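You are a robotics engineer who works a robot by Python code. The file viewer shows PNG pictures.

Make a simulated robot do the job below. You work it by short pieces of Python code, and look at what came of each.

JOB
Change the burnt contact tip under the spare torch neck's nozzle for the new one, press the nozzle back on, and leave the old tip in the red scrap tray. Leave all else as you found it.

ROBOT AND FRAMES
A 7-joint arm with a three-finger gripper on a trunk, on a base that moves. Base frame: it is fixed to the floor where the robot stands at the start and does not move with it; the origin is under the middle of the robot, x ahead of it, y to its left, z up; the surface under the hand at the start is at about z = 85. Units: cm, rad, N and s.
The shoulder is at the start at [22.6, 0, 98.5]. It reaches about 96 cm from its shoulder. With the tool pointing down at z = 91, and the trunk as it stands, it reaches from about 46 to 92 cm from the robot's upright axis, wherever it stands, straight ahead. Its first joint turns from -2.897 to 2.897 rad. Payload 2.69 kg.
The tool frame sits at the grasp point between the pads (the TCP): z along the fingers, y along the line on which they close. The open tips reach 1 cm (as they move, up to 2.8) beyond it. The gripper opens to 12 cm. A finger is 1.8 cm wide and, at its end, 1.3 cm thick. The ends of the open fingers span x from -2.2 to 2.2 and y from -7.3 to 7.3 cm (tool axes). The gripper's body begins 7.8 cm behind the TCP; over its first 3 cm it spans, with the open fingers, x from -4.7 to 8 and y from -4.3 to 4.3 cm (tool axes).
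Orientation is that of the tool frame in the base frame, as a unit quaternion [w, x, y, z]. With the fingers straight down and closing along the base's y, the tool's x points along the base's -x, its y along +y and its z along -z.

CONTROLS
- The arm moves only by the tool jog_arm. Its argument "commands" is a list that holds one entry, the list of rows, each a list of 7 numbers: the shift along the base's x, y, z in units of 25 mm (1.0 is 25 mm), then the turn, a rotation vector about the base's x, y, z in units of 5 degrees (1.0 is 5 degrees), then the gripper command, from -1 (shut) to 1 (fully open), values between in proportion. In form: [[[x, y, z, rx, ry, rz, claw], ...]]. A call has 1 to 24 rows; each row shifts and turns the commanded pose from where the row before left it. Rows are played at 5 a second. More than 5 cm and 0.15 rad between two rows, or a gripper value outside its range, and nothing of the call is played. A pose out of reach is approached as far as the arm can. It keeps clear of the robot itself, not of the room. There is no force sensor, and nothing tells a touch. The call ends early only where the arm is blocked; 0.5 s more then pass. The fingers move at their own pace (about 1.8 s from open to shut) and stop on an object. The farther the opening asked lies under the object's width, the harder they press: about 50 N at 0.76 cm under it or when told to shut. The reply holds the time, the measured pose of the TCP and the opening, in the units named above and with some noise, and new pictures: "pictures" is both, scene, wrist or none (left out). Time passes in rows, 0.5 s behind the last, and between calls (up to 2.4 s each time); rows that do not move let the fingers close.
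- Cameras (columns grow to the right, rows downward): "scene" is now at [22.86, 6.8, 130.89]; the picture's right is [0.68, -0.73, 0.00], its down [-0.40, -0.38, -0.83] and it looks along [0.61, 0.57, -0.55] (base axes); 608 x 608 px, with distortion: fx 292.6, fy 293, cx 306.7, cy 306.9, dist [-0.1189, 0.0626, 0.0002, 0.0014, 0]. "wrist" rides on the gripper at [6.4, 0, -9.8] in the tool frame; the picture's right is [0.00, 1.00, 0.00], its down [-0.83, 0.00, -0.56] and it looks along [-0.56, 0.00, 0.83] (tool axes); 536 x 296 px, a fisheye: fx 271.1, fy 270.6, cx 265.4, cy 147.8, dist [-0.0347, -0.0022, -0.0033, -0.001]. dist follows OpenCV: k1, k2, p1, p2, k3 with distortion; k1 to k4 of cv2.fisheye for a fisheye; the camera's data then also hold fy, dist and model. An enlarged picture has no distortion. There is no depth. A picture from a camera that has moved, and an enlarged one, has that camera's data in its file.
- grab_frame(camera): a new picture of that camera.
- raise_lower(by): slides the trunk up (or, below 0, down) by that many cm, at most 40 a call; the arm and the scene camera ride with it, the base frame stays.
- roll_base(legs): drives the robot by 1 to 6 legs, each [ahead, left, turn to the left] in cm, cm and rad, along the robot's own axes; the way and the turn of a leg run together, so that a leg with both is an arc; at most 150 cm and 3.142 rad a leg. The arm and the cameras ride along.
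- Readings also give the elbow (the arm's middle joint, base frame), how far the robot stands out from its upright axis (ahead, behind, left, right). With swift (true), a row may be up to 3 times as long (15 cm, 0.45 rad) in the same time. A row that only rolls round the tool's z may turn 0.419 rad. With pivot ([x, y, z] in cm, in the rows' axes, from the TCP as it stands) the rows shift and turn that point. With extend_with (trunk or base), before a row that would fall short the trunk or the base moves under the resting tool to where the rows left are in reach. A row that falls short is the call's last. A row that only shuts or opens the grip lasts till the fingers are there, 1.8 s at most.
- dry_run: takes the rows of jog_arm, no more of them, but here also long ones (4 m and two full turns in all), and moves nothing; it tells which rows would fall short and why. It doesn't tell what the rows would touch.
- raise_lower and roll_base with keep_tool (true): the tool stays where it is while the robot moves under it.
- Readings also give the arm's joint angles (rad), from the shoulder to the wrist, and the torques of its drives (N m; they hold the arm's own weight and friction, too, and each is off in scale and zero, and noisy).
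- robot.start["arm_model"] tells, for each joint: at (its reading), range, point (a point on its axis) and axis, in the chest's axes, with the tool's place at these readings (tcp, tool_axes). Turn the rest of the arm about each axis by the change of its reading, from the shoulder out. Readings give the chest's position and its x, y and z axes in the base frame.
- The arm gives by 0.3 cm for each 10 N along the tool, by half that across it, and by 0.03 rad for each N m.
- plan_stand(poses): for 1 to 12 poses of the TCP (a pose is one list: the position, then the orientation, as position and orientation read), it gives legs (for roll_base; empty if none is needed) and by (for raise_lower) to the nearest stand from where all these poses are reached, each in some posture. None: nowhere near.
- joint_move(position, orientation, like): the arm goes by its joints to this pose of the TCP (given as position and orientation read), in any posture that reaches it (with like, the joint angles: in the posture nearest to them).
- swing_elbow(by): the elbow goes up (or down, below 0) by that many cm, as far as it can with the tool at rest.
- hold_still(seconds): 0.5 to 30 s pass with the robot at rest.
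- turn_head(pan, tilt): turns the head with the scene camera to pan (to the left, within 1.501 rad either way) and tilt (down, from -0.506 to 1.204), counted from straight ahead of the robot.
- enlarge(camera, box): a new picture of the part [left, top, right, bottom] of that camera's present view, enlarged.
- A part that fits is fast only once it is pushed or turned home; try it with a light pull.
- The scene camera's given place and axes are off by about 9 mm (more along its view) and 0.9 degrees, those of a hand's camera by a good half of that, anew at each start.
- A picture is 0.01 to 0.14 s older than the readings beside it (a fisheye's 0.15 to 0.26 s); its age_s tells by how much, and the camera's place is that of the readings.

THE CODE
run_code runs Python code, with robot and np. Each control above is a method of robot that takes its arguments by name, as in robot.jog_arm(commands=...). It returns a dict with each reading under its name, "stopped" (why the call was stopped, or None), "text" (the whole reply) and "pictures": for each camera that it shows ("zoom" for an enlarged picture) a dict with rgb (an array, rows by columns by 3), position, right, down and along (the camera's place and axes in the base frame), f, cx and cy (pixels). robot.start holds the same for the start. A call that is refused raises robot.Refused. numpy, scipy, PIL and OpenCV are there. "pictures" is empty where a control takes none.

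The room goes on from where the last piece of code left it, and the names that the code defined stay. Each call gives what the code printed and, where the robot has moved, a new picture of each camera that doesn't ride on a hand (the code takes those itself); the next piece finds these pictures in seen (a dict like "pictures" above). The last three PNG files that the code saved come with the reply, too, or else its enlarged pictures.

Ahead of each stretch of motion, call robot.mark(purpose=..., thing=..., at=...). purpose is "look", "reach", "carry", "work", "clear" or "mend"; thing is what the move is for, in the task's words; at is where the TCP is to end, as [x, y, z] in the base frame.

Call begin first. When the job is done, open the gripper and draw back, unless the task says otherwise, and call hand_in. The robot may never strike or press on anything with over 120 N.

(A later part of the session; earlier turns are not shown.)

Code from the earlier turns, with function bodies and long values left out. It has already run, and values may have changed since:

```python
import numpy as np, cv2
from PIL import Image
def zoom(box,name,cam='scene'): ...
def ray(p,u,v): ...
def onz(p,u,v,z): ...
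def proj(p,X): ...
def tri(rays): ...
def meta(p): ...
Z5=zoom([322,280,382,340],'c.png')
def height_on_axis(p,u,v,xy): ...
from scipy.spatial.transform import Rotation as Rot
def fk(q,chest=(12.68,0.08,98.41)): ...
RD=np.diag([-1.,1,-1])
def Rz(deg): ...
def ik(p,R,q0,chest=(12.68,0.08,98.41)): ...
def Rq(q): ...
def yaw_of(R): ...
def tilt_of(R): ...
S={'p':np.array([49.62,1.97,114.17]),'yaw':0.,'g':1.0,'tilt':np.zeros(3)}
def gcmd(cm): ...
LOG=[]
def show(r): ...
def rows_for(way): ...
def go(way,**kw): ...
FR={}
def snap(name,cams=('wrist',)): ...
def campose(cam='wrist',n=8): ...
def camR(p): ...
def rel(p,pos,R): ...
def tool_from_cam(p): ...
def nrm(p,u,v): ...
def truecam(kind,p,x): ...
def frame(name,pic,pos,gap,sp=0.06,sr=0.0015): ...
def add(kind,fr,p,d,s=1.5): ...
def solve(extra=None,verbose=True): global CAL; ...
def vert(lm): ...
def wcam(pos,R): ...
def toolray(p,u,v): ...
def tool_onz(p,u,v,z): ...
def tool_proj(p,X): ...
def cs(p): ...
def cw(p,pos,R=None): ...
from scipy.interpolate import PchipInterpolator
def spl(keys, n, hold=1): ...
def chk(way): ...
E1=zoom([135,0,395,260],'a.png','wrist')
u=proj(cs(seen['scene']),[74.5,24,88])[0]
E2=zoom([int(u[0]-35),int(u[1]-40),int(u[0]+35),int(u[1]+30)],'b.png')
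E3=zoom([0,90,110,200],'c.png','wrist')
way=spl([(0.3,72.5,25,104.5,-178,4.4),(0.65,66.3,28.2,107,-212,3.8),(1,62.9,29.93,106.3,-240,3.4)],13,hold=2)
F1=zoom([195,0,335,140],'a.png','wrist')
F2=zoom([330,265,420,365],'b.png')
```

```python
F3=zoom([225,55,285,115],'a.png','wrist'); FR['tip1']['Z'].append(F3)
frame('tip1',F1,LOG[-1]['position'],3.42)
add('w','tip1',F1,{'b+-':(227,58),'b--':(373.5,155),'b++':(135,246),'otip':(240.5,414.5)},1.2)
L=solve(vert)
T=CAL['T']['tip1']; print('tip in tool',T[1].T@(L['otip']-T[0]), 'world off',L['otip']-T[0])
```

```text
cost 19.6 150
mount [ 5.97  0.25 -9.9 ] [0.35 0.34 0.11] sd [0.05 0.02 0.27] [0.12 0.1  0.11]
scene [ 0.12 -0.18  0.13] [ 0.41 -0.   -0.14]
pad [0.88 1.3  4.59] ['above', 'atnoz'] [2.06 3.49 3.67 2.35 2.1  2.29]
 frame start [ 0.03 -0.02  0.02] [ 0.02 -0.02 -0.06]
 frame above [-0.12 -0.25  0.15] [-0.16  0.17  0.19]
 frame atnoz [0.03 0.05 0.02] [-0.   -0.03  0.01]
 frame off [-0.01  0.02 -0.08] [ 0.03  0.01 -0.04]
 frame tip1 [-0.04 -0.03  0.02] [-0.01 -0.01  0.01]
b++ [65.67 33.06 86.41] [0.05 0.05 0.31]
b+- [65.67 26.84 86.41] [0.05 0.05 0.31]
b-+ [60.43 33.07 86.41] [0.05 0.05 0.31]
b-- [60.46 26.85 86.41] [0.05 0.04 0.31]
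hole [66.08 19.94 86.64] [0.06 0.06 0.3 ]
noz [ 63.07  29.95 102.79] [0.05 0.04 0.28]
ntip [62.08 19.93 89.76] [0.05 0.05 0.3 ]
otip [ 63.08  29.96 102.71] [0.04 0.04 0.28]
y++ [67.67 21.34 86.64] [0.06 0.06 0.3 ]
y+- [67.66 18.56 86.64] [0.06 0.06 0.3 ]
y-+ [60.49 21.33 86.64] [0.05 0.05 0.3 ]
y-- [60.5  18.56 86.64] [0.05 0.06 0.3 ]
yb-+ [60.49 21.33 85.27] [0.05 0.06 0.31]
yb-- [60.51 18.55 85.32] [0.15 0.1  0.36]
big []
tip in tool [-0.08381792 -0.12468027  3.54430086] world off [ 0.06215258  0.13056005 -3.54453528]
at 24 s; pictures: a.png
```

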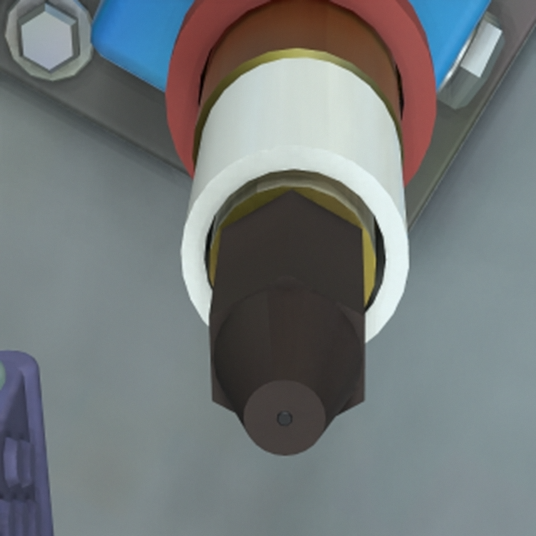

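```python
r=go([((62.95,30.03,104.8),None,2.9,2),((62.95,30.03,102.65),None,2.3,3),(None,None,None,2)])
G1=zoom([215,70,315,170],'a.png','wrist'); print(tool_proj(G1,[[0,0,r['position'][2]-102.71],[0,0,r['position'][2]-99.52]]))
G2=zoom([340,280,390,330],'b.png')
FR['tip2']=dict(Z=[G1,G2],pos=r['position'])
```

```text
t 25.7 pos [63.07, 30.13, 102.68] yaw 120.1 tilt [ 0.1  -0.06] gap 2.3 stopped None
  q [0.22, 2.065, -1.346, 1.501, -1.082, 1.805, 2.44] tau [-0.88, 11.81, 5.83, -4.93, -0.05, 0.01, -0.04] chest [12.68, -0.06, 98.55] | cmd [ 62.95  30.03 102.65] -240.0
[[231.07837841 357.84326017]
 [236.5026092  196.02913861]]
at 26 s; pictures: scene, a.png, b.png
```

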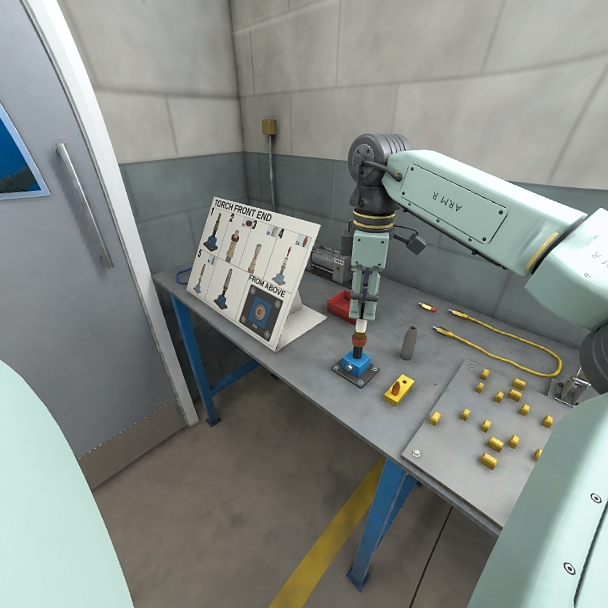

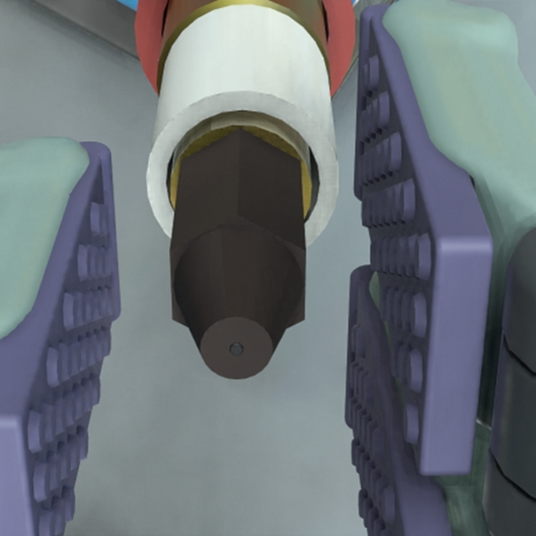

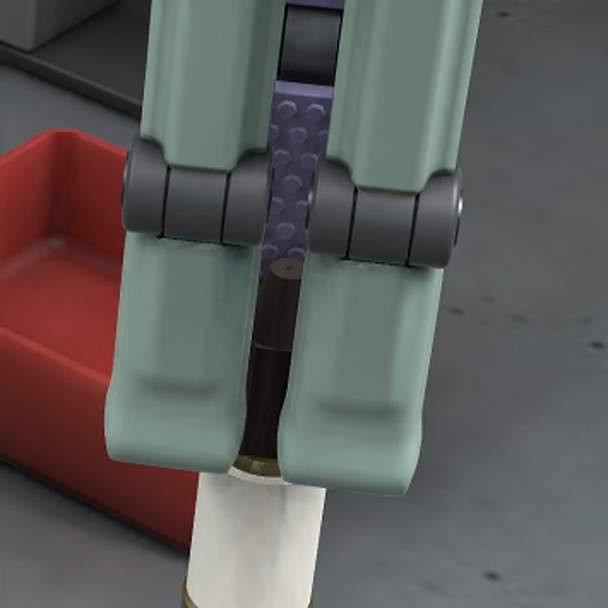

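```python
r=go([((62.95,29.95,102.65),None,1.8,1),(None,None,0,1),(None,None,0,2)])
G3=zoom([215,70,315,170],'a.png','wrist')
G4=zoom([340,280,390,330],'b.png')
FR['tip3']=dict(Z=[G3,G4],pos=r['position'])
```

```text
t 27.5 pos [63.07, 29.99, 102.67] yaw 120.1 tilt [ 0.2  -0.11] gap 1.01 stopped None
  q [0.222, 2.065, -1.346, 1.501, -1.084, 1.805, 2.438] tau [-2.55, 12.03, 6.43, -4.35, 0.5, -0.43, -0.07] chest [12.69, -0.07, 98.55] | cmd [ 62.95  29.95 102.65] -240.0
at 28 s; pictures: scene, a.png, b.png
```

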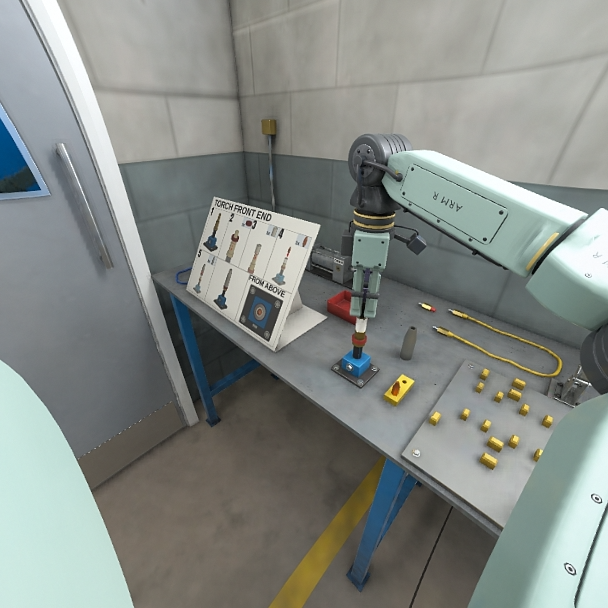

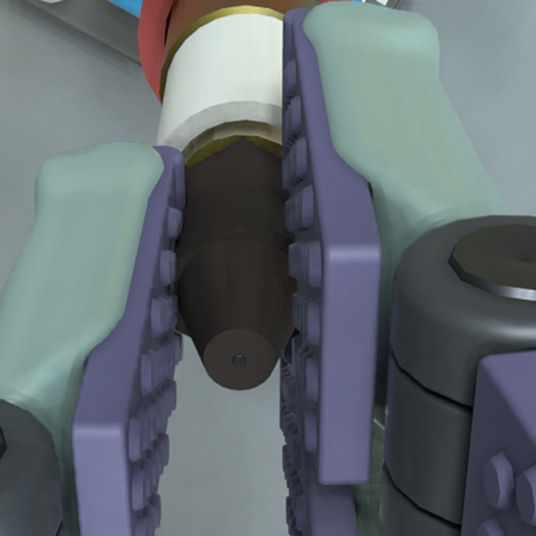

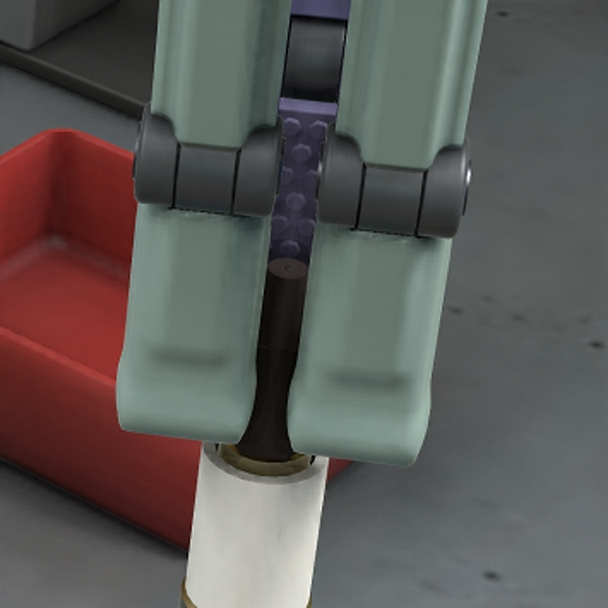

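```python
robot.mark(purpose='work',thing='burnt contact tip (unscrew)',at=[63.0,30.0,102.9])
r=go([(None,-228,0,3),((62.95,29.95,102.72),-120,0,13),(None,None,None,1)])
G5=zoom([215,70,315,170],'a.png','wrist')
G6=zoom([340,280,390,330],'b.png')
FR['tip4']=dict(Z=[G5,G6],pos=r['position'])
```

```text
t 31.1 pos [63.0, 30.03, 102.59] yaw -119.5 tilt [-0.26 -0.02] gap 1.01 stopped None
  q [0.176, 1.925, -1.208, 1.499, -1.213, 1.936, 0.401] tau [0.89, 13.2, 6.52, -5.75, -1.59, -0.35, -0.04] chest [12.67, -0.06, 98.58] | cmd [ 62.95  29.95 102.72] -120
at 31 s; pictures: scene, a.png, b.png
```

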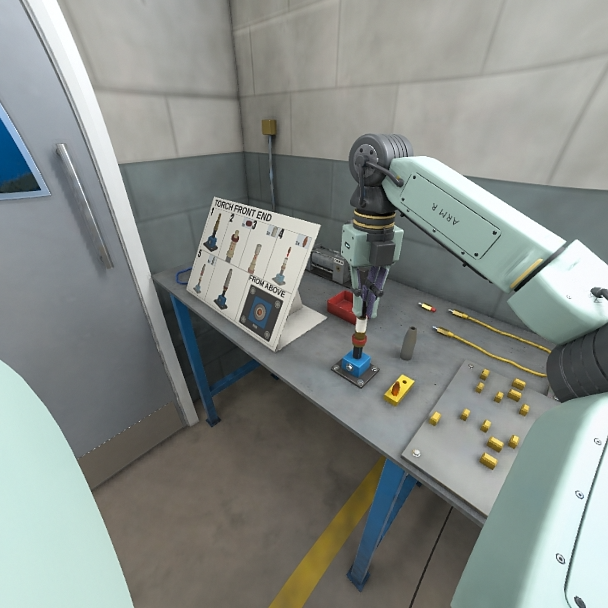

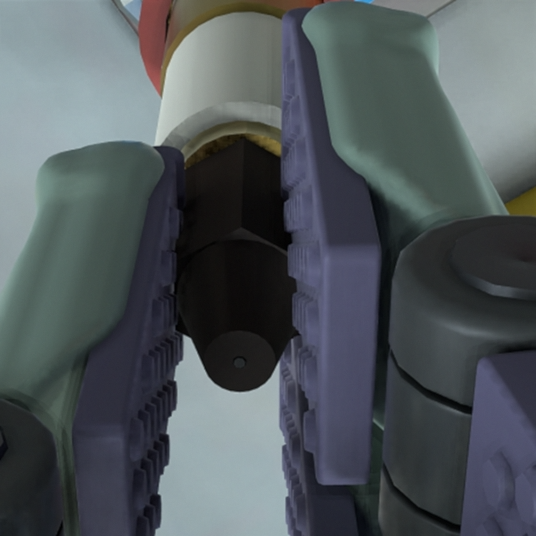

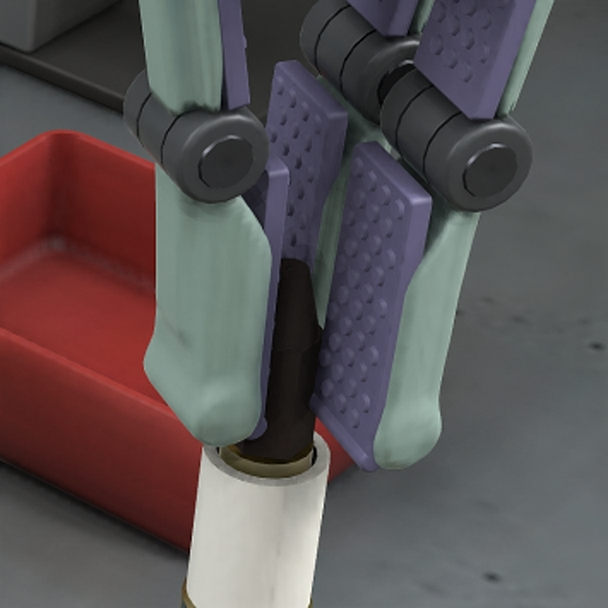

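```python
r=go([((62.95,29.97,102.88),60,0,22),(None,None,None,1)])
G7=zoom([215,70,315,170],'a.png','wrist')
G8=zoom([340,280,390,330],'b.png')
FR['tip5']=dict(Z=[G7,G8],pos=r['position'])
```

```text
t 35.8 pos [63.12, 29.91, 102.86] yaw 60.1 tilt [ 0.06 -0.1 ] gap 1.01 stopped None
  q [0.176, 1.927, -1.206, 1.497, -1.216, 1.939, -2.738] tau [-0.72, 14.48, 8.3, -4.88, -0.53, -0.15, 0.0] chest [12.71, 0.06, 98.56] | cmd [ 62.95  29.97 102.88] 60
at 36 s; pictures: scene, a.png, b.png
```

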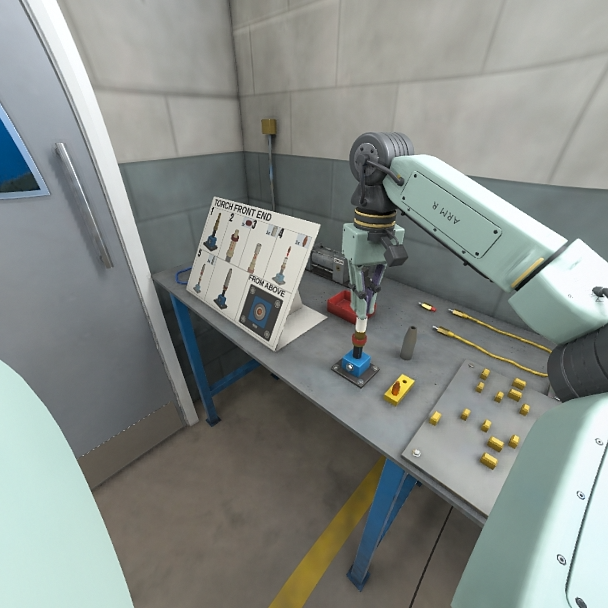

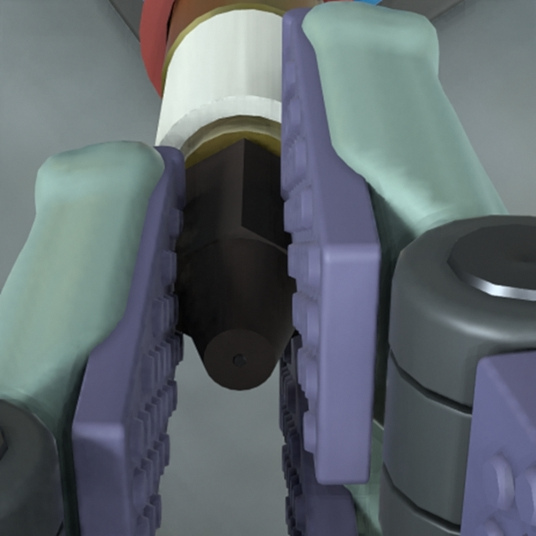

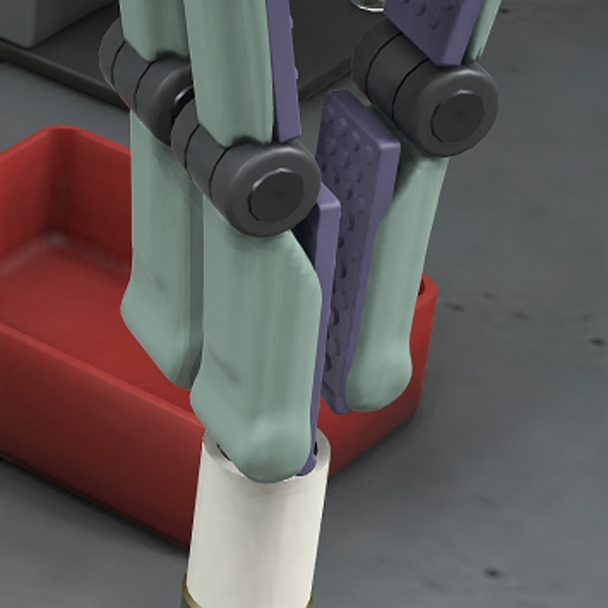

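```python
r=go([((62.95,29.97,103.25),60,0,2),(None,None,None,1)])
G9=zoom([215,70,315,170],'a.png','wrist')
FR['tip6']=dict(Z=[G9],pos=r['position'])
```

```text
t 36.4 pos [63.13, 29.91, 102.86] yaw 60.1 tilt [-0.04 -0.16] gap 1.01 stopped None
  q [0.176, 1.929, -1.206, 1.496, -1.213, 1.941, -2.738] tau [0.5, 16.7, 10.25, -6.01, -0.84, -0.56, 0.0] chest [12.74, 0.08, 98.54] | cmd [ 62.95  29.97 103.25] 60
at 36 s; pictures: scene, a.png
```

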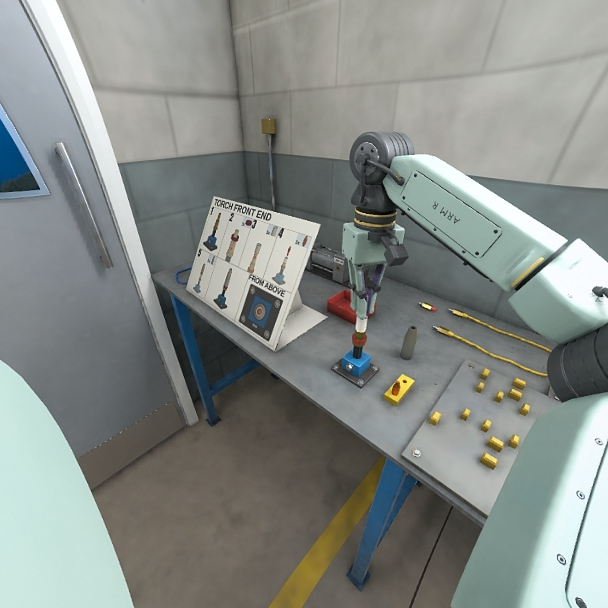

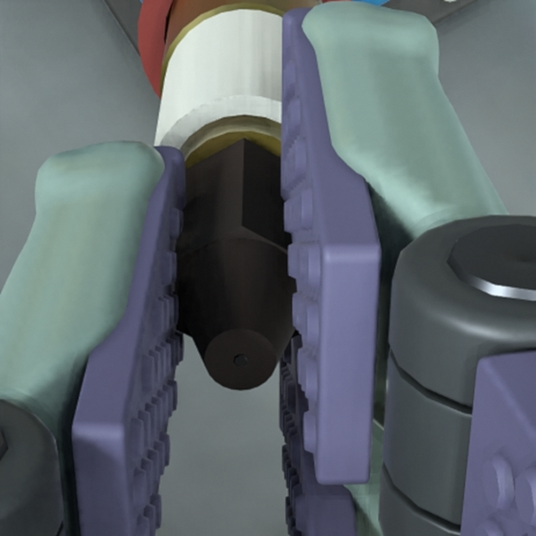

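```python
r=go([((62.95,29.97,102.85),60,0,1),(None,None,2.5,1),(None,-240,2.5,13),(None,None,None,1)])
H1=zoom([215,70,315,170],'a.png','wrist')
```

```text
t 40.2 pos [63.28, 29.86, 103.0] yaw 119.8 tilt [0.31 0.08] gap 2.5 stopped None
  q [0.222, 2.061, -1.33, 1.492, -1.087, 1.817, 2.442] tau [-1.17, 12.2, 5.55, -4.37, -0.08, 0.12, -0.07] chest [12.57, -0.06, 98.36] | cmd [ 62.95  29.97 102.85] -240
at 40 s; pictures: scene, a.png
```

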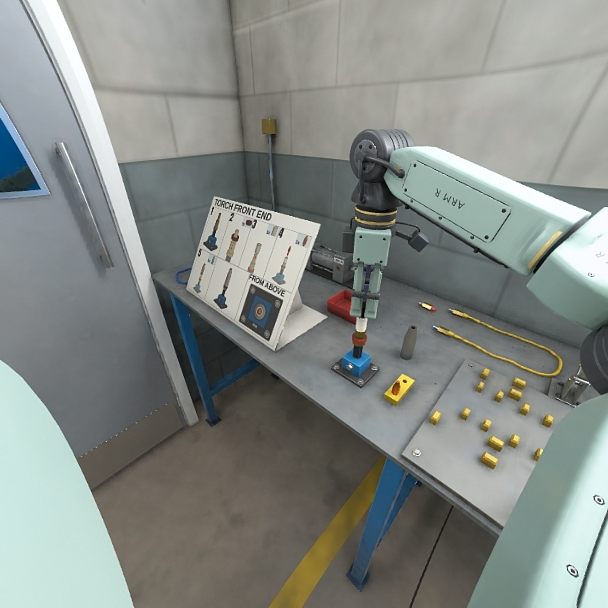

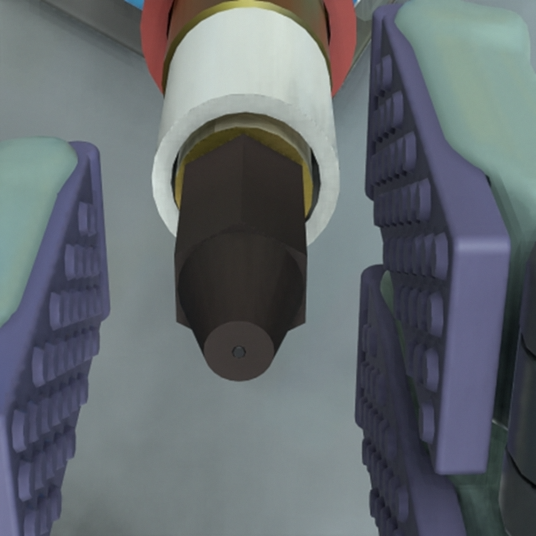

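```python
r=go([(None,None,0,1),(None,None,0,1)])
def stroke(y1,dz,n=21,dz_end=0.,dxy=(0,0)):
    # roll with a few gentle rows that also follow the thread
    y0=S['yaw'];p=S['p'].copy();sg=np.sign(y1-y0);way=[];slow=[0,n//3,2*n//3,n-1];y=y0
    big=(abs(y1-y0)-8*len(slow))/(n-len(slow))
    for i in range(n):
        if i in slow:
            y+=8*sg; p=p+np.array([dxy[0]/4,dxy[1]/4,dz/4+(dz_end if i==n-1 else 0)]); way.append((p.copy(),y,None,1))
        else: y+=big*sg; way.append((None,y,None,1))
    return way
r=go(stroke(60,0.18,21,0.25)+[(None,None,None,1)])
H2=zoom([215,70,315,170],'a.png','wrist')
H3=zoom([340,280,390,330],'b.png')
```

```text
t 41.5 pos [63.04, 30.08, 103.08] yaw 120.0 tilt [0.27 0.24] gap 1.01 stopped None
  q [0.222, 2.061, -1.328, 1.494, -1.087, 1.815, 2.442] tau [0.72, 12.0, 5.5, -4.48, -0.07, 0.66, -0.02] chest [12.58, -0.04, 98.36] | cmd [ 62.95  29.97 102.85] -240
t 46.3 pos [63.19, 30.08, 103.2] yaw 60.2 tilt [-0.14 -0.21] gap 1.01 stopped None
  q [0.169, 1.92, -1.192, 1.491, -1.227, 1.957, -2.735] tau [0.7, 14.56, 8.1, -4.24, -0.72, -0.12, -0.02] chest [12.68, -0.11, 98.66] | cmd [ 62.95  29.97 103.28] 60.0
at 46 s; pictures: scene, a.png, b.png
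```

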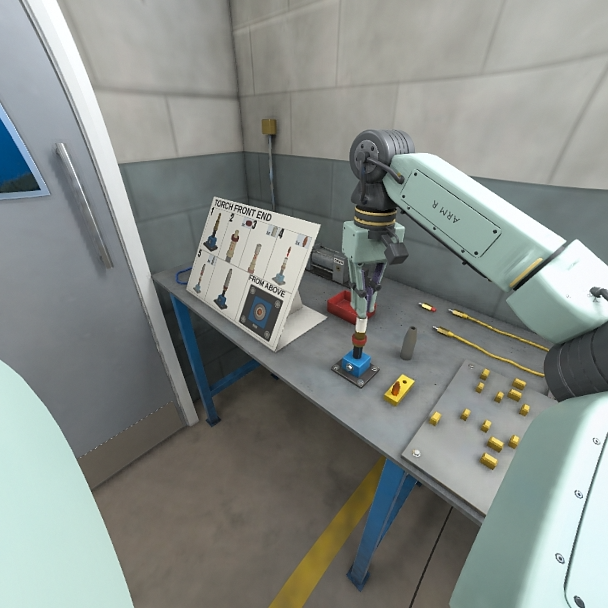

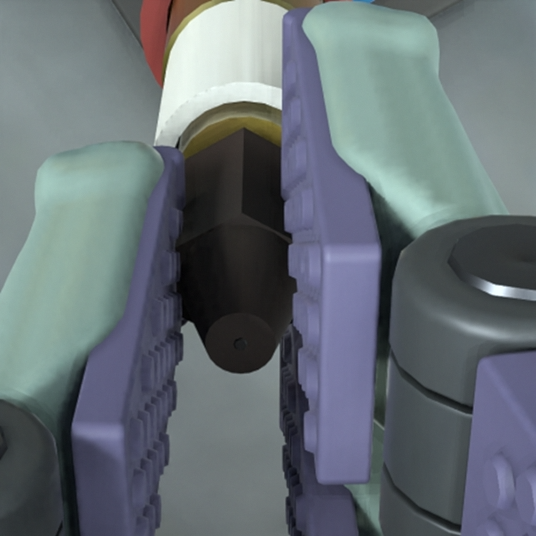

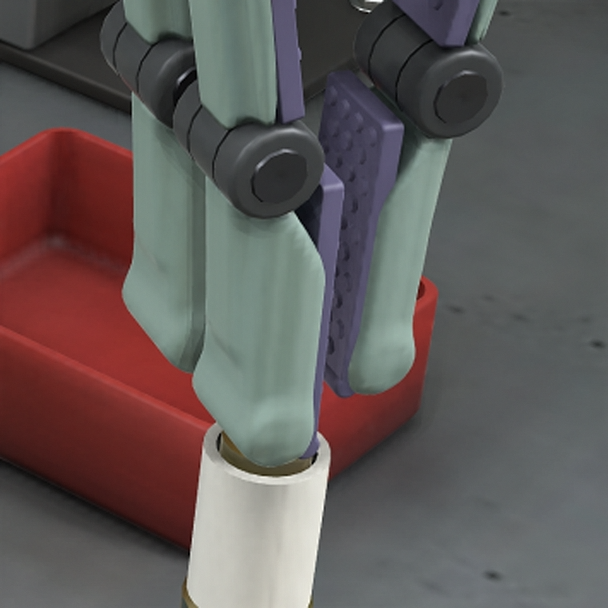

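```python
r=go([((62.95,29.97,103.65),60,0,2),(None,None,None,1)])
H4=zoom([215,70,315,170],'a.png','wrist')
```

```text
t 46.9 pos [63.2, 30.09, 103.2] yaw 60.1 tilt [-0.14 -0.21] gap 1.01 stopped None
  q [0.169, 1.922, -1.192, 1.489, -1.225, 1.958, -2.735] tau [0.63, 17.02, 9.99, -5.97, -1.1, -0.26, -0.04] chest [12.72, -0.09, 98.64] | cmd [ 62.95  29.97 103.65] 60
at 47 s; pictures: scene, a.png
```

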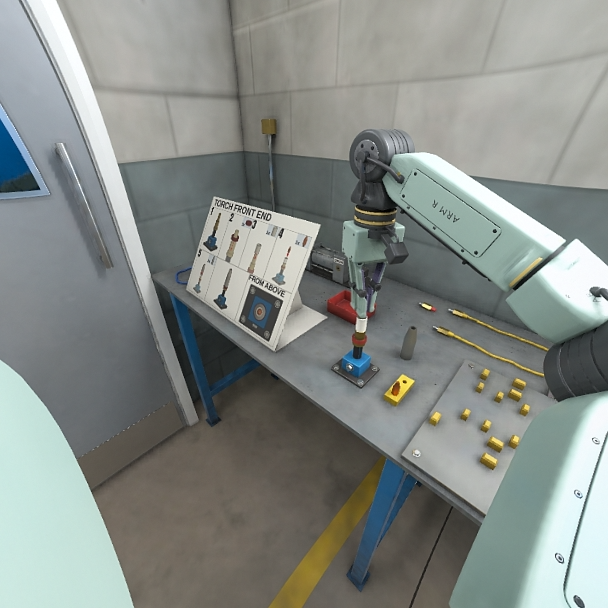

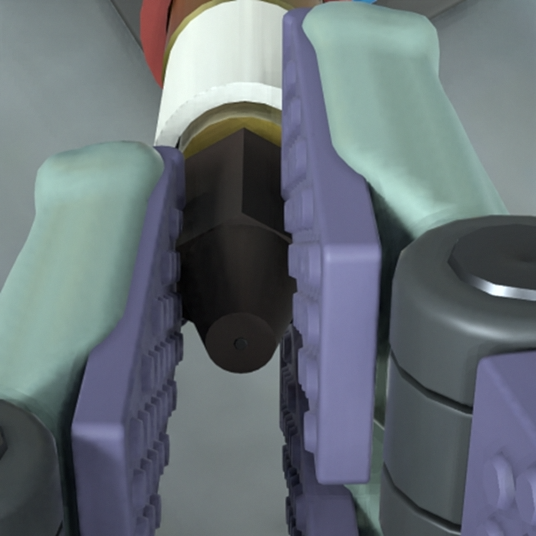

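```python
r=go([((62.95,29.97,103.1),60,0,1),(None,None,2.5,1),((62.95,29.97,102.9),52,2.5,1),(None,-240,2.5,13),(None,None,None,1)])
H5=zoom([215,70,315,170],'a.png','wrist')
H6=zoom([340,280,390,330],'b.png')
```

```text
t 50.9 pos [63.16, 29.81, 103.11] yaw 119.6 tilt [-0.04  0.16] gap 2.5 stopped None
  q [0.229, 2.087, -1.36, 1.494, -1.058, 1.791, 2.431] tau [-0.44, 11.6, 6.11, -5.04, -0.04, 0.07, -0.06] chest [12.67, -0.13, 98.65] | cmd [ 62.95  29.97 102.9 ] -240
at 51 s; pictures: scene, a.png, b.png
```

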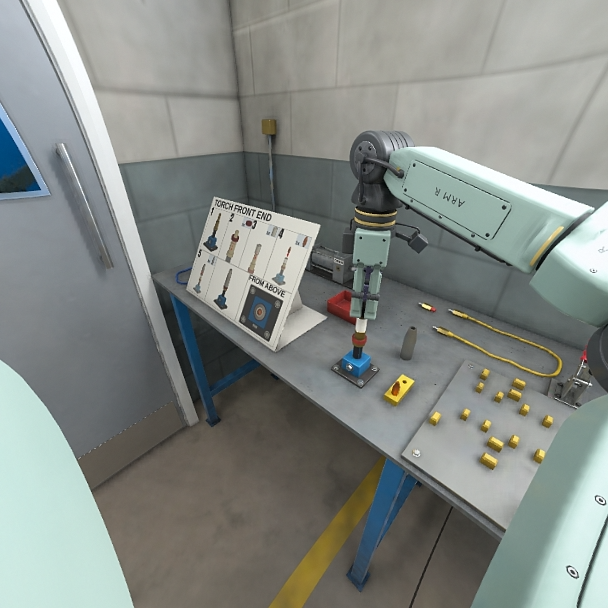

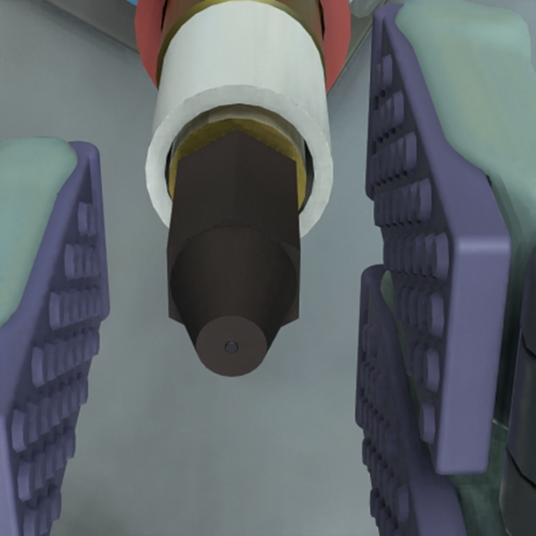

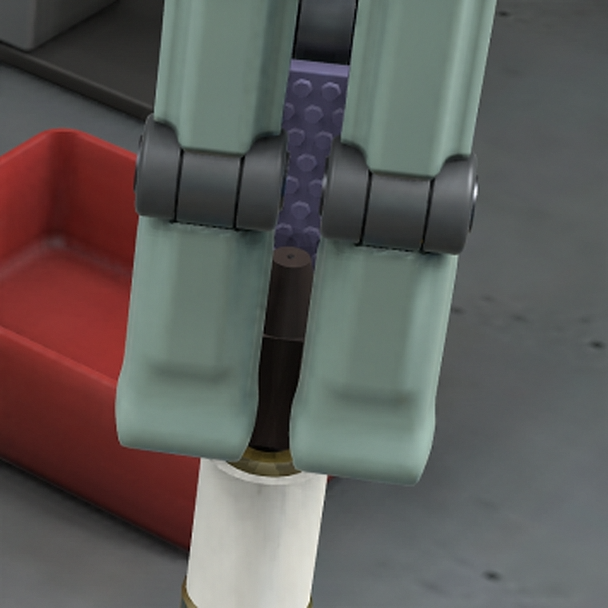

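```python
print('tip top now',height_on_axis(cs(H6),291,257,L['otip']).round(2),'before',height_on_axis(cs(G2),289,268,L['otip']).round(2))
r=go([((63.0,30.02,102.95),None,2.0,1),(None,None,0,1),(None,None,0,1)])
r=go(stroke(60,0.25,21,0.45)+[(None,None,None,1)])
H7=zoom([215,70,315,170],'a.png','wrist')
H8=zoom([340,280,390,330],'b.png')
```

```text
tip top now [ 63.08  29.96 102.91] before [ 63.07  29.97 102.71]
t 52.6 pos [63.07, 29.95, 103.17] yaw 119.6 tilt [-0.2   0.12] gap 1.05 stopped None
  q [0.225, 2.087, -1.361, 1.489, -1.056, 1.792, 2.428] tau [0.72, 11.87, 5.34, -5.64, -0.89, -0.15, -0.01] chest [12.65, -0.13, 98.66] | cmd [ 63.    30.02 102.95] -240
t 57.2 pos [63.25, 29.97, 103.3] yaw 59.8 tilt [-0.24 -0.27] gap 1.0 stopped None
  q [0.157, 1.904, -1.169, 1.482, -1.246, 1.984, -2.724] tau [-0.11, 16.15, 9.44, -5.54, -1.7, -0.75, -0.04] chest [12.68, -0.15, 98.37] | cmd [ 63.    30.02 103.65] 60.0
at 57 s; pictures: scene, a.png, b.png
```

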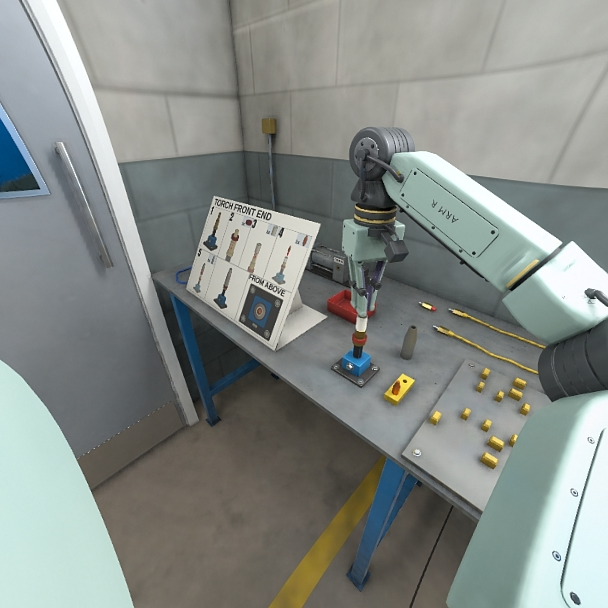

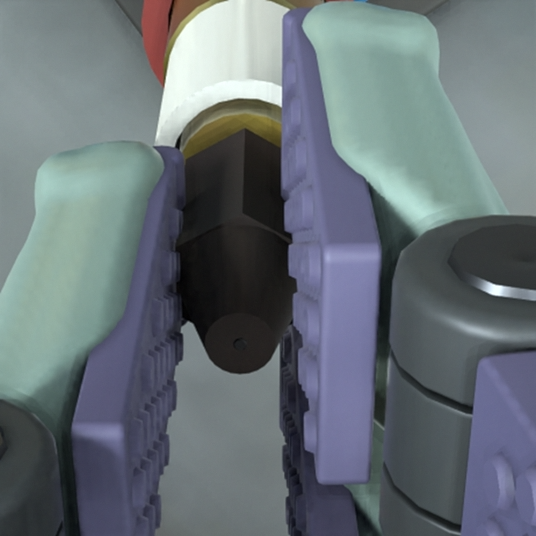

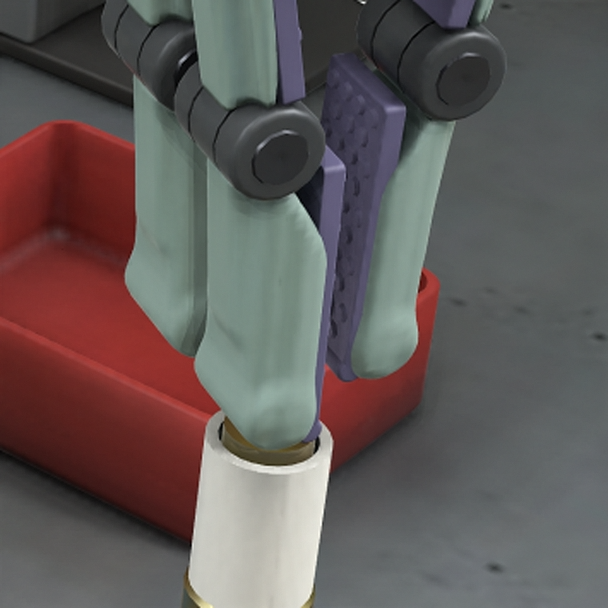

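```python
r=go([((63.0,30.02,103.25),60,0,1),(None,None,2.5,1),((62.97,30.02,103.0),52,2.5,1),(None,-240,2.5,13),(None,None,None,1)])
H9=zoom([215,70,315,170],'a.png','wrist')
H10=zoom([340,280,390,330],'b.png')
```

```text
t 61.1 pos [63.29, 29.97, 103.25] yaw 119.6 tilt [0.02 0.26] gap 2.54 stopped None
  q [0.22, 2.065, -1.333, 1.487, -1.082, 1.817, 2.443] tau [-0.26, 11.72, 5.94, -3.8, 0.09, -0.06, -0.06] chest [12.6, -0.03, 98.49] | cmd [ 62.97  30.02 103.  ] -240
at 61 s; pictures: scene, a.png, b.png
```

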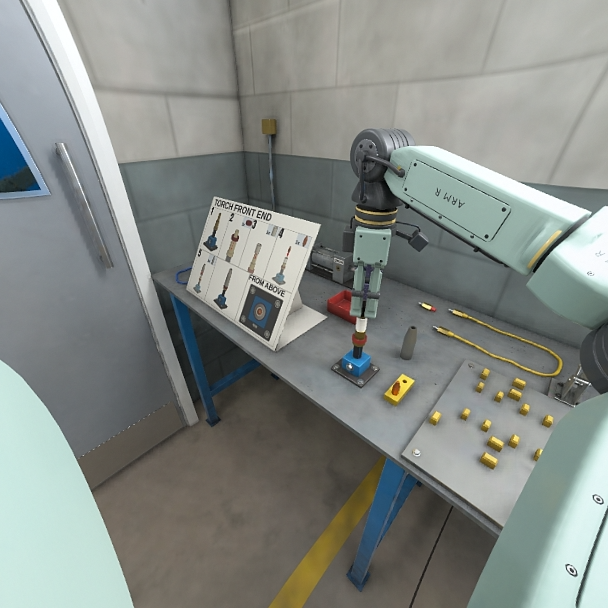

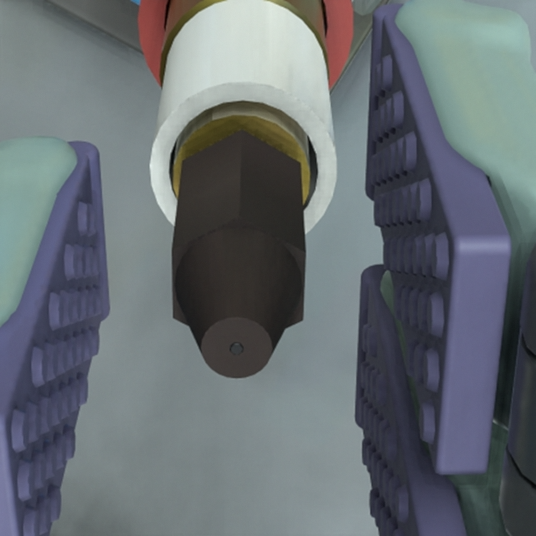

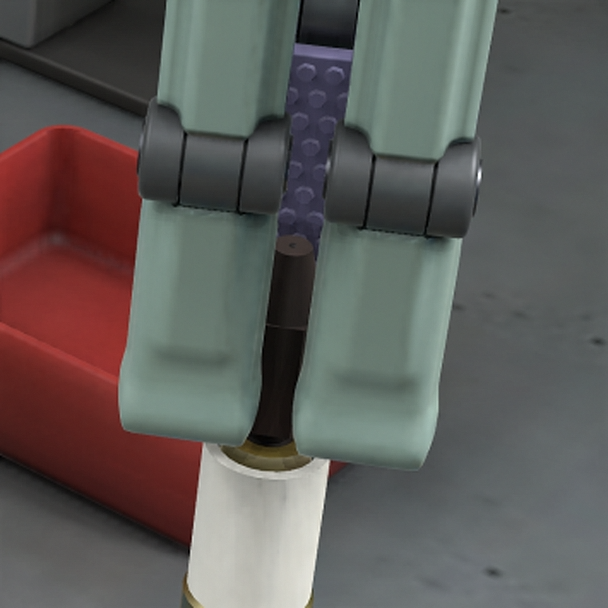

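```python
print('tip top now',height_on_axis(cs(H10),293,245,L['otip']).round(2))
r=go([(None,None,0,1),(None,None,0,1)])
r=go(stroke(60,0.3,21,0.5)+[(None,None,None,1)])
H11=zoom([215,70,315,170],'a.png','wrist')
H12=zoom([340,280,390,330],'b.png')
```

```text
tip top now [ 63.08  29.96 103.02]
t 62.4 pos [63.12, 29.93, 103.13] yaw 119.6 tilt [0.02 0.26] gap 1.01 stopped None
  q [0.22, 2.065, -1.333, 1.489, -1.08, 1.815, 2.443] tau [0.44, 11.87, 5.68, -4.94, -0.37, 0.28, -0.03] chest [12.6, -0.02, 98.49] | cmd [ 62.97  30.02 103.  ] -240
t 67.0 pos [63.06, 29.97, 103.27] yaw 59.9 tilt [ 0.07 -0.36] gap 1.01 stopped None
  q [0.166, 1.93, -1.196, 1.482, -1.22, 1.96, -2.737] tau [-0.71, 16.92, 10.25, -6.58, -1.3, -0.7, -0.02] chest [12.6, -0.01, 98.37] | cmd [ 62.97  30.02 103.8 ] 60.0
at 67 s; pictures: scene, a.png, b.png
```

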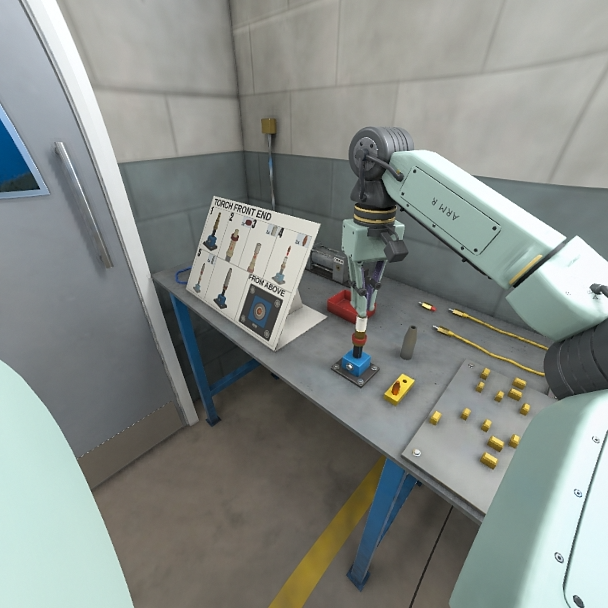

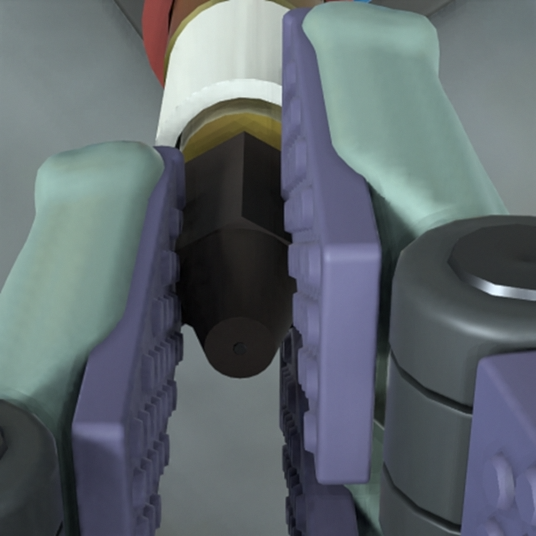

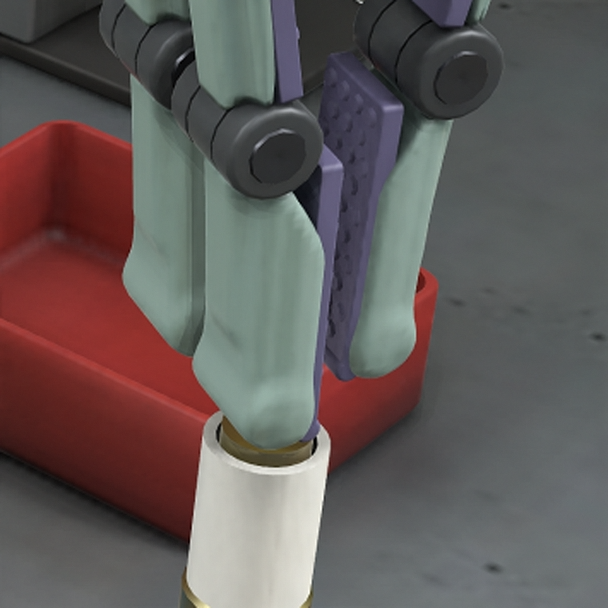

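```python
r=go([((62.97,30.02,103.3),60,0,1),(None,None,2.5,1),((62.95,30.02,103.05),52,2.5,1),(None,-240,2.5,13),(None,None,None,1)])
H13=zoom([215,70,315,170],'a.png','wrist')
H14=zoom([340,280,390,330],'b.png')
```

```text
t 71.0 pos [63.18, 29.96, 103.22] yaw 119.5 tilt [0.21 0.14] gap 2.55 stopped None
  q [0.215, 2.047, -1.318, 1.492, -1.101, 1.829, 2.456] tau [-0.53, 11.41, 5.67, -4.02, -0.11, -0.05, -0.06] chest [12.65, 0.05, 98.64] | cmd [ 62.95  30.02 103.05] -240
at 71 s; pictures: scene, a.png, b.png
```

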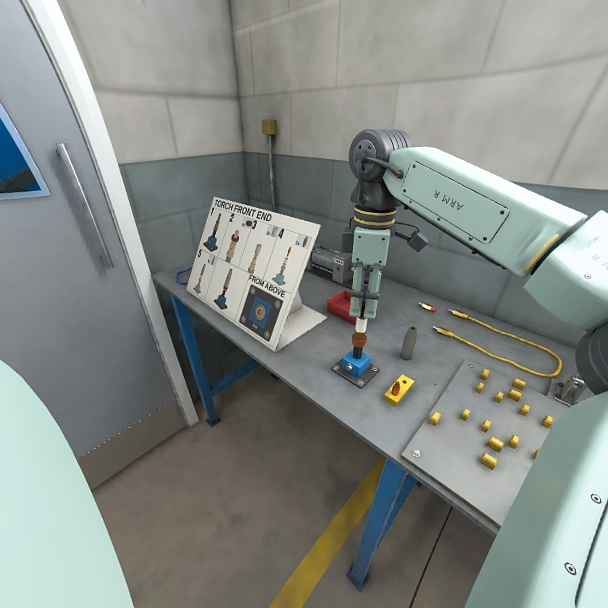

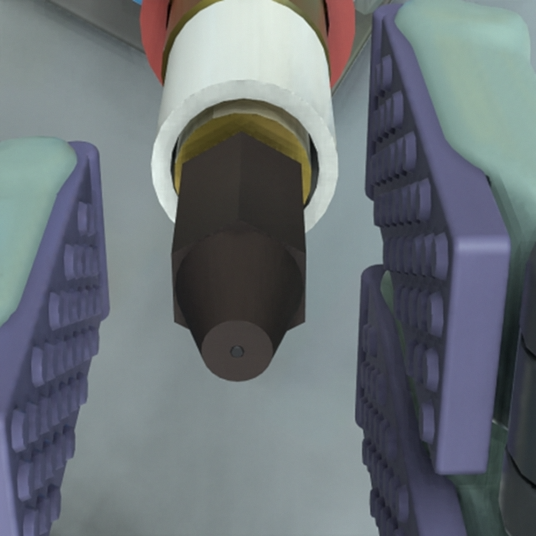

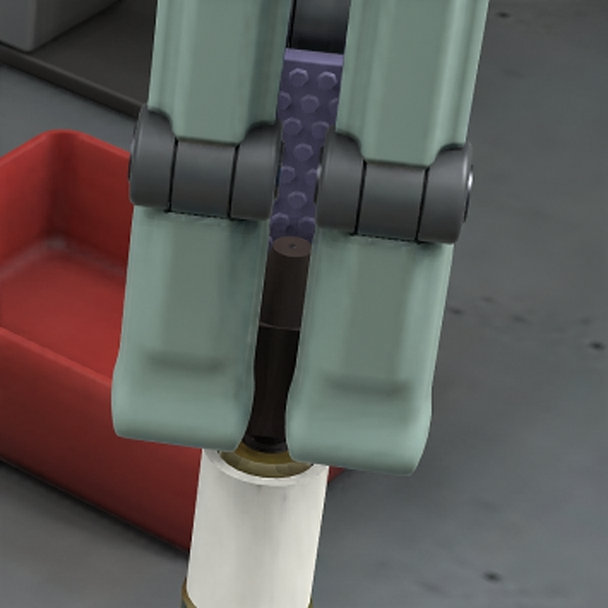

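```python
print('tip top now',height_on_axis(cs(H14),292,246,L['otip']).round(2))
r=go([(None,None,0,1),(None,None,0,1)])
r=go(stroke(60,0.3,21,0.5)+[(None,None,None,1)])
H15=zoom([215,70,315,170],'a.png','wrist')
H16=zoom([340,280,390,330],'b.png')
```

```text
tip top now [ 63.07  29.97 103.11]
t 72.8 pos [63.23, 29.96, 103.17] yaw 119.7 tilt [0.16 0.04] gap 0.98 stopped None
  q [0.215, 2.049, -1.318, 1.492, -1.1, 1.829, 2.454] tau [-1.2, 13.57, 6.91, -6.02, -0.2, 0.03, -0.09] chest [12.67, 0.06, 98.61] | cmd [ 62.95  30.02 103.05] -240
t 78.2 pos [63.11, 29.96, 104.06] yaw 59.8 tilt [0.04 0.16] gap 0.98 stopped None
  q [0.162, 1.934, -1.182, 1.468, -1.222, 1.969, -2.735] tau [0.05, 12.41, 5.95, -2.32, -0.11, -0.09, -0.04] chest [12.69, -0.09, 98.28] | cmd [ 62.95  30.02 103.85] 60.0
at 78 s; pictures: scene, a.png, b.png
```

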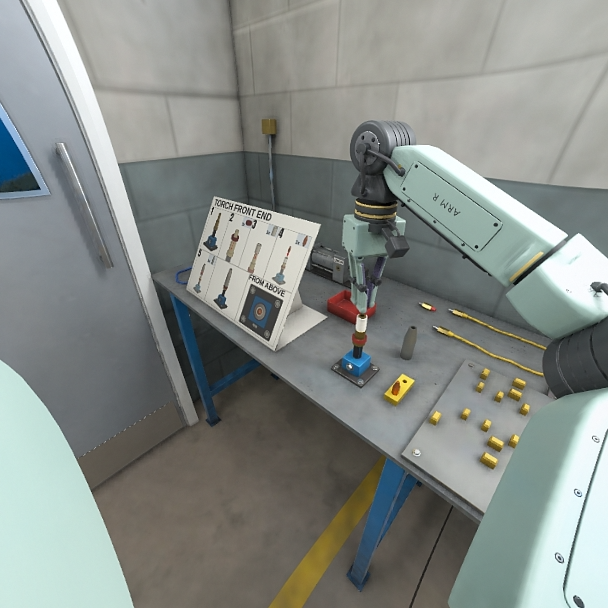

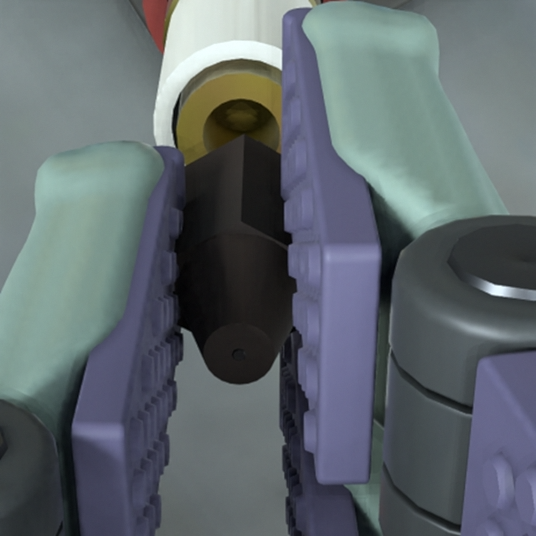

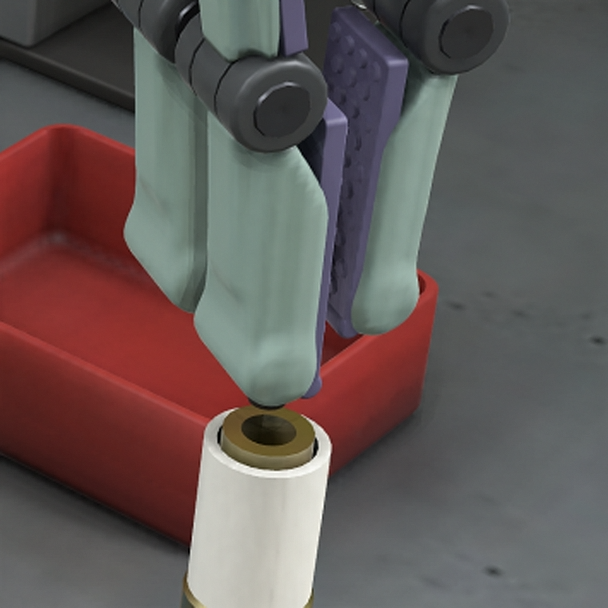

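```python
FR['free']=dict(Z=[H15,H16,zoom([195,0,335,140],'c.png','wrist')],pos=LOG[-1]['position'],cmd=S['p'].copy())
print(LOG[-1]['text'])
w=cw(FR['tip1']['w'],FR['tip1']['pos']); z5=cs(Z5)
for n,a,b in [('x-,y+',(53,208),(211/2,266/2)),('x+,y+',(228,102),(123/2,216/2)),('x+,y-',(549,240),(148/2,79/2))]:
    print(n,tri([ray(z5,*a),ray(w,*b)]))
def Rof(yaw,tv): return Rot.from_rotvec(np.radians([tv[0],tv[1],0])).as_matrix()@Rz(yaw)@RD
S['tv']=np.zeros(2)
def gen(keys,n,hold=1):
    # keys: (t,x,y,z,yaw,gap,tiltx,tilty)
    K=np.array([(0,*S['p'],S['yaw'],(S['g']+1)*6,*S['tv'])]+list(keys),float); F=PchipInterpolator(K[:,0],K[:,1:])
    rows=[];v0=F(0)
    for i in range(1,n+1):
        v=F(i/n); rv=Rot.from_matrix(Rof(v[3],v[5:7])@Rof(v0[3],v0[5:7]).T).as_rotvec()
        rows.append([*map(float,(v[:3]-v0[:3])/2.5),*map(float,np.degrees(rv)/5),gcmd(v[4])]); v0=v
    rows+=[[0,0,0,0,0,0,rows[-1][6]]]*hold
    a=np.array(rows); print('max step %.2f cm %.2f deg'%(np.linalg.norm(a[:,:3],axis=1).max()*2.5,np.linalg.norm(a[:,3:6],axis=1).max()*5))
    return rows,v0
def play(plan):
    rows,v=plan; r=robot.jog_arm(commands=[rows]); S.update(p=v[:3].copy(),yaw=float(v[3]),g=gcmd(v[4]),tv=v[5:7].copy()); LOG.append(r); show(r); print('  elbow',r['elbow'])
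    if r['stopped']: print(r['text'])
    return r
a=14
plan=gen([(0.13,63.3,30.3,105.6,59,0,0,0),(0.45,71,36.5,104.5,48,0,0.6*a*0.5,-0.8*a*0.5),(0.75,78.3,42.2,98,39,0,0.6*a*0.95,-0.8*a*0.95),(1,79.8,43.4,92.5,37,0,0.6*a,-0.8*a)],14,2)
print(robot.dry_run(commands=[plan[0]+[[0,0,-1,0,0,0,-1]]])['text'])
q=np.array(LOG[-1]['joint angles'])
for p,R in [((71,36.5,104.5),Rof(48,(4,-5.6))),((79.8,43.4,90),Rof(37,(8.4,-11.2)))]:
    q,e=ik(np.array(p),R,q); print(q.round(2),e,np.round(fk(q)[2][3:6],1))
```

```text
clock: 78.2
position: [63.11, 29.96, 104.06]
orientation: [0.001, -0.499, 0.867, 0.001]
finger_gap: 0.98
joint angles: [0.162, 1.934, -1.182, 1.468, -1.222, 1.969, -2.735]
joint torques: [0.05, 12.41, 5.95, -2.32, -0.11, -0.09, -0.04]
elbow: [56.03, -2.05, 112.7]
joints allow a turn about the tool's z of: [5.76, -0.175]
trunk travel left (down, up): [-56.2, 5.1]
robot x, y, heading: [-0.23, 0.15, 0.002]
stands out: [68.1, 30.6, 34.8, 30.6]
chest position: [12.69, -0.09, 98.28]
chest axes: [[1.0, 0.0, 0.0], [0.0, 1.0, 0.0], [0.0, 0.0, 1.0]]
head pan, tilt: [0.752, 0.586]
x-,y+ (array([76.18364323, 48.83479602, 88.86846973]), [np.float64(0.06246483758019087), np.float64(0.062464837580169436)])
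x+,y+ (array([84.7471084 , 49.234252  , 88.34544955]), [np.float64(0.17683851702723152), np.float64(0.1768385170272444)])
x+,y- (array([84.37568846, 38.32580823, 88.65729459]), [np.float64(0.08530183933493087), np.float64(0.0853018393349355)])
max step 3.09 cm 3.61 deg
every row is in reach
[-0.04  1.96 -1.3   1.12 -1.38  1.87 -2.74] 0.0033189843780271466 [[ 55.4   4.6 113.1]
 [ 61.8  13.4 118.4]
 [ 68.7  34.9 127.9]]
[-0.18  1.76 -1.46  0.93 -1.59  1.55 -2.67] 0.0019189269157022747 [[ 56.8   9.7 105.5]
 [ 64.8  18.3 108. ]
 [ 75.2  40.  112.8]]
at 78 s; pictures: scene, c.png
```

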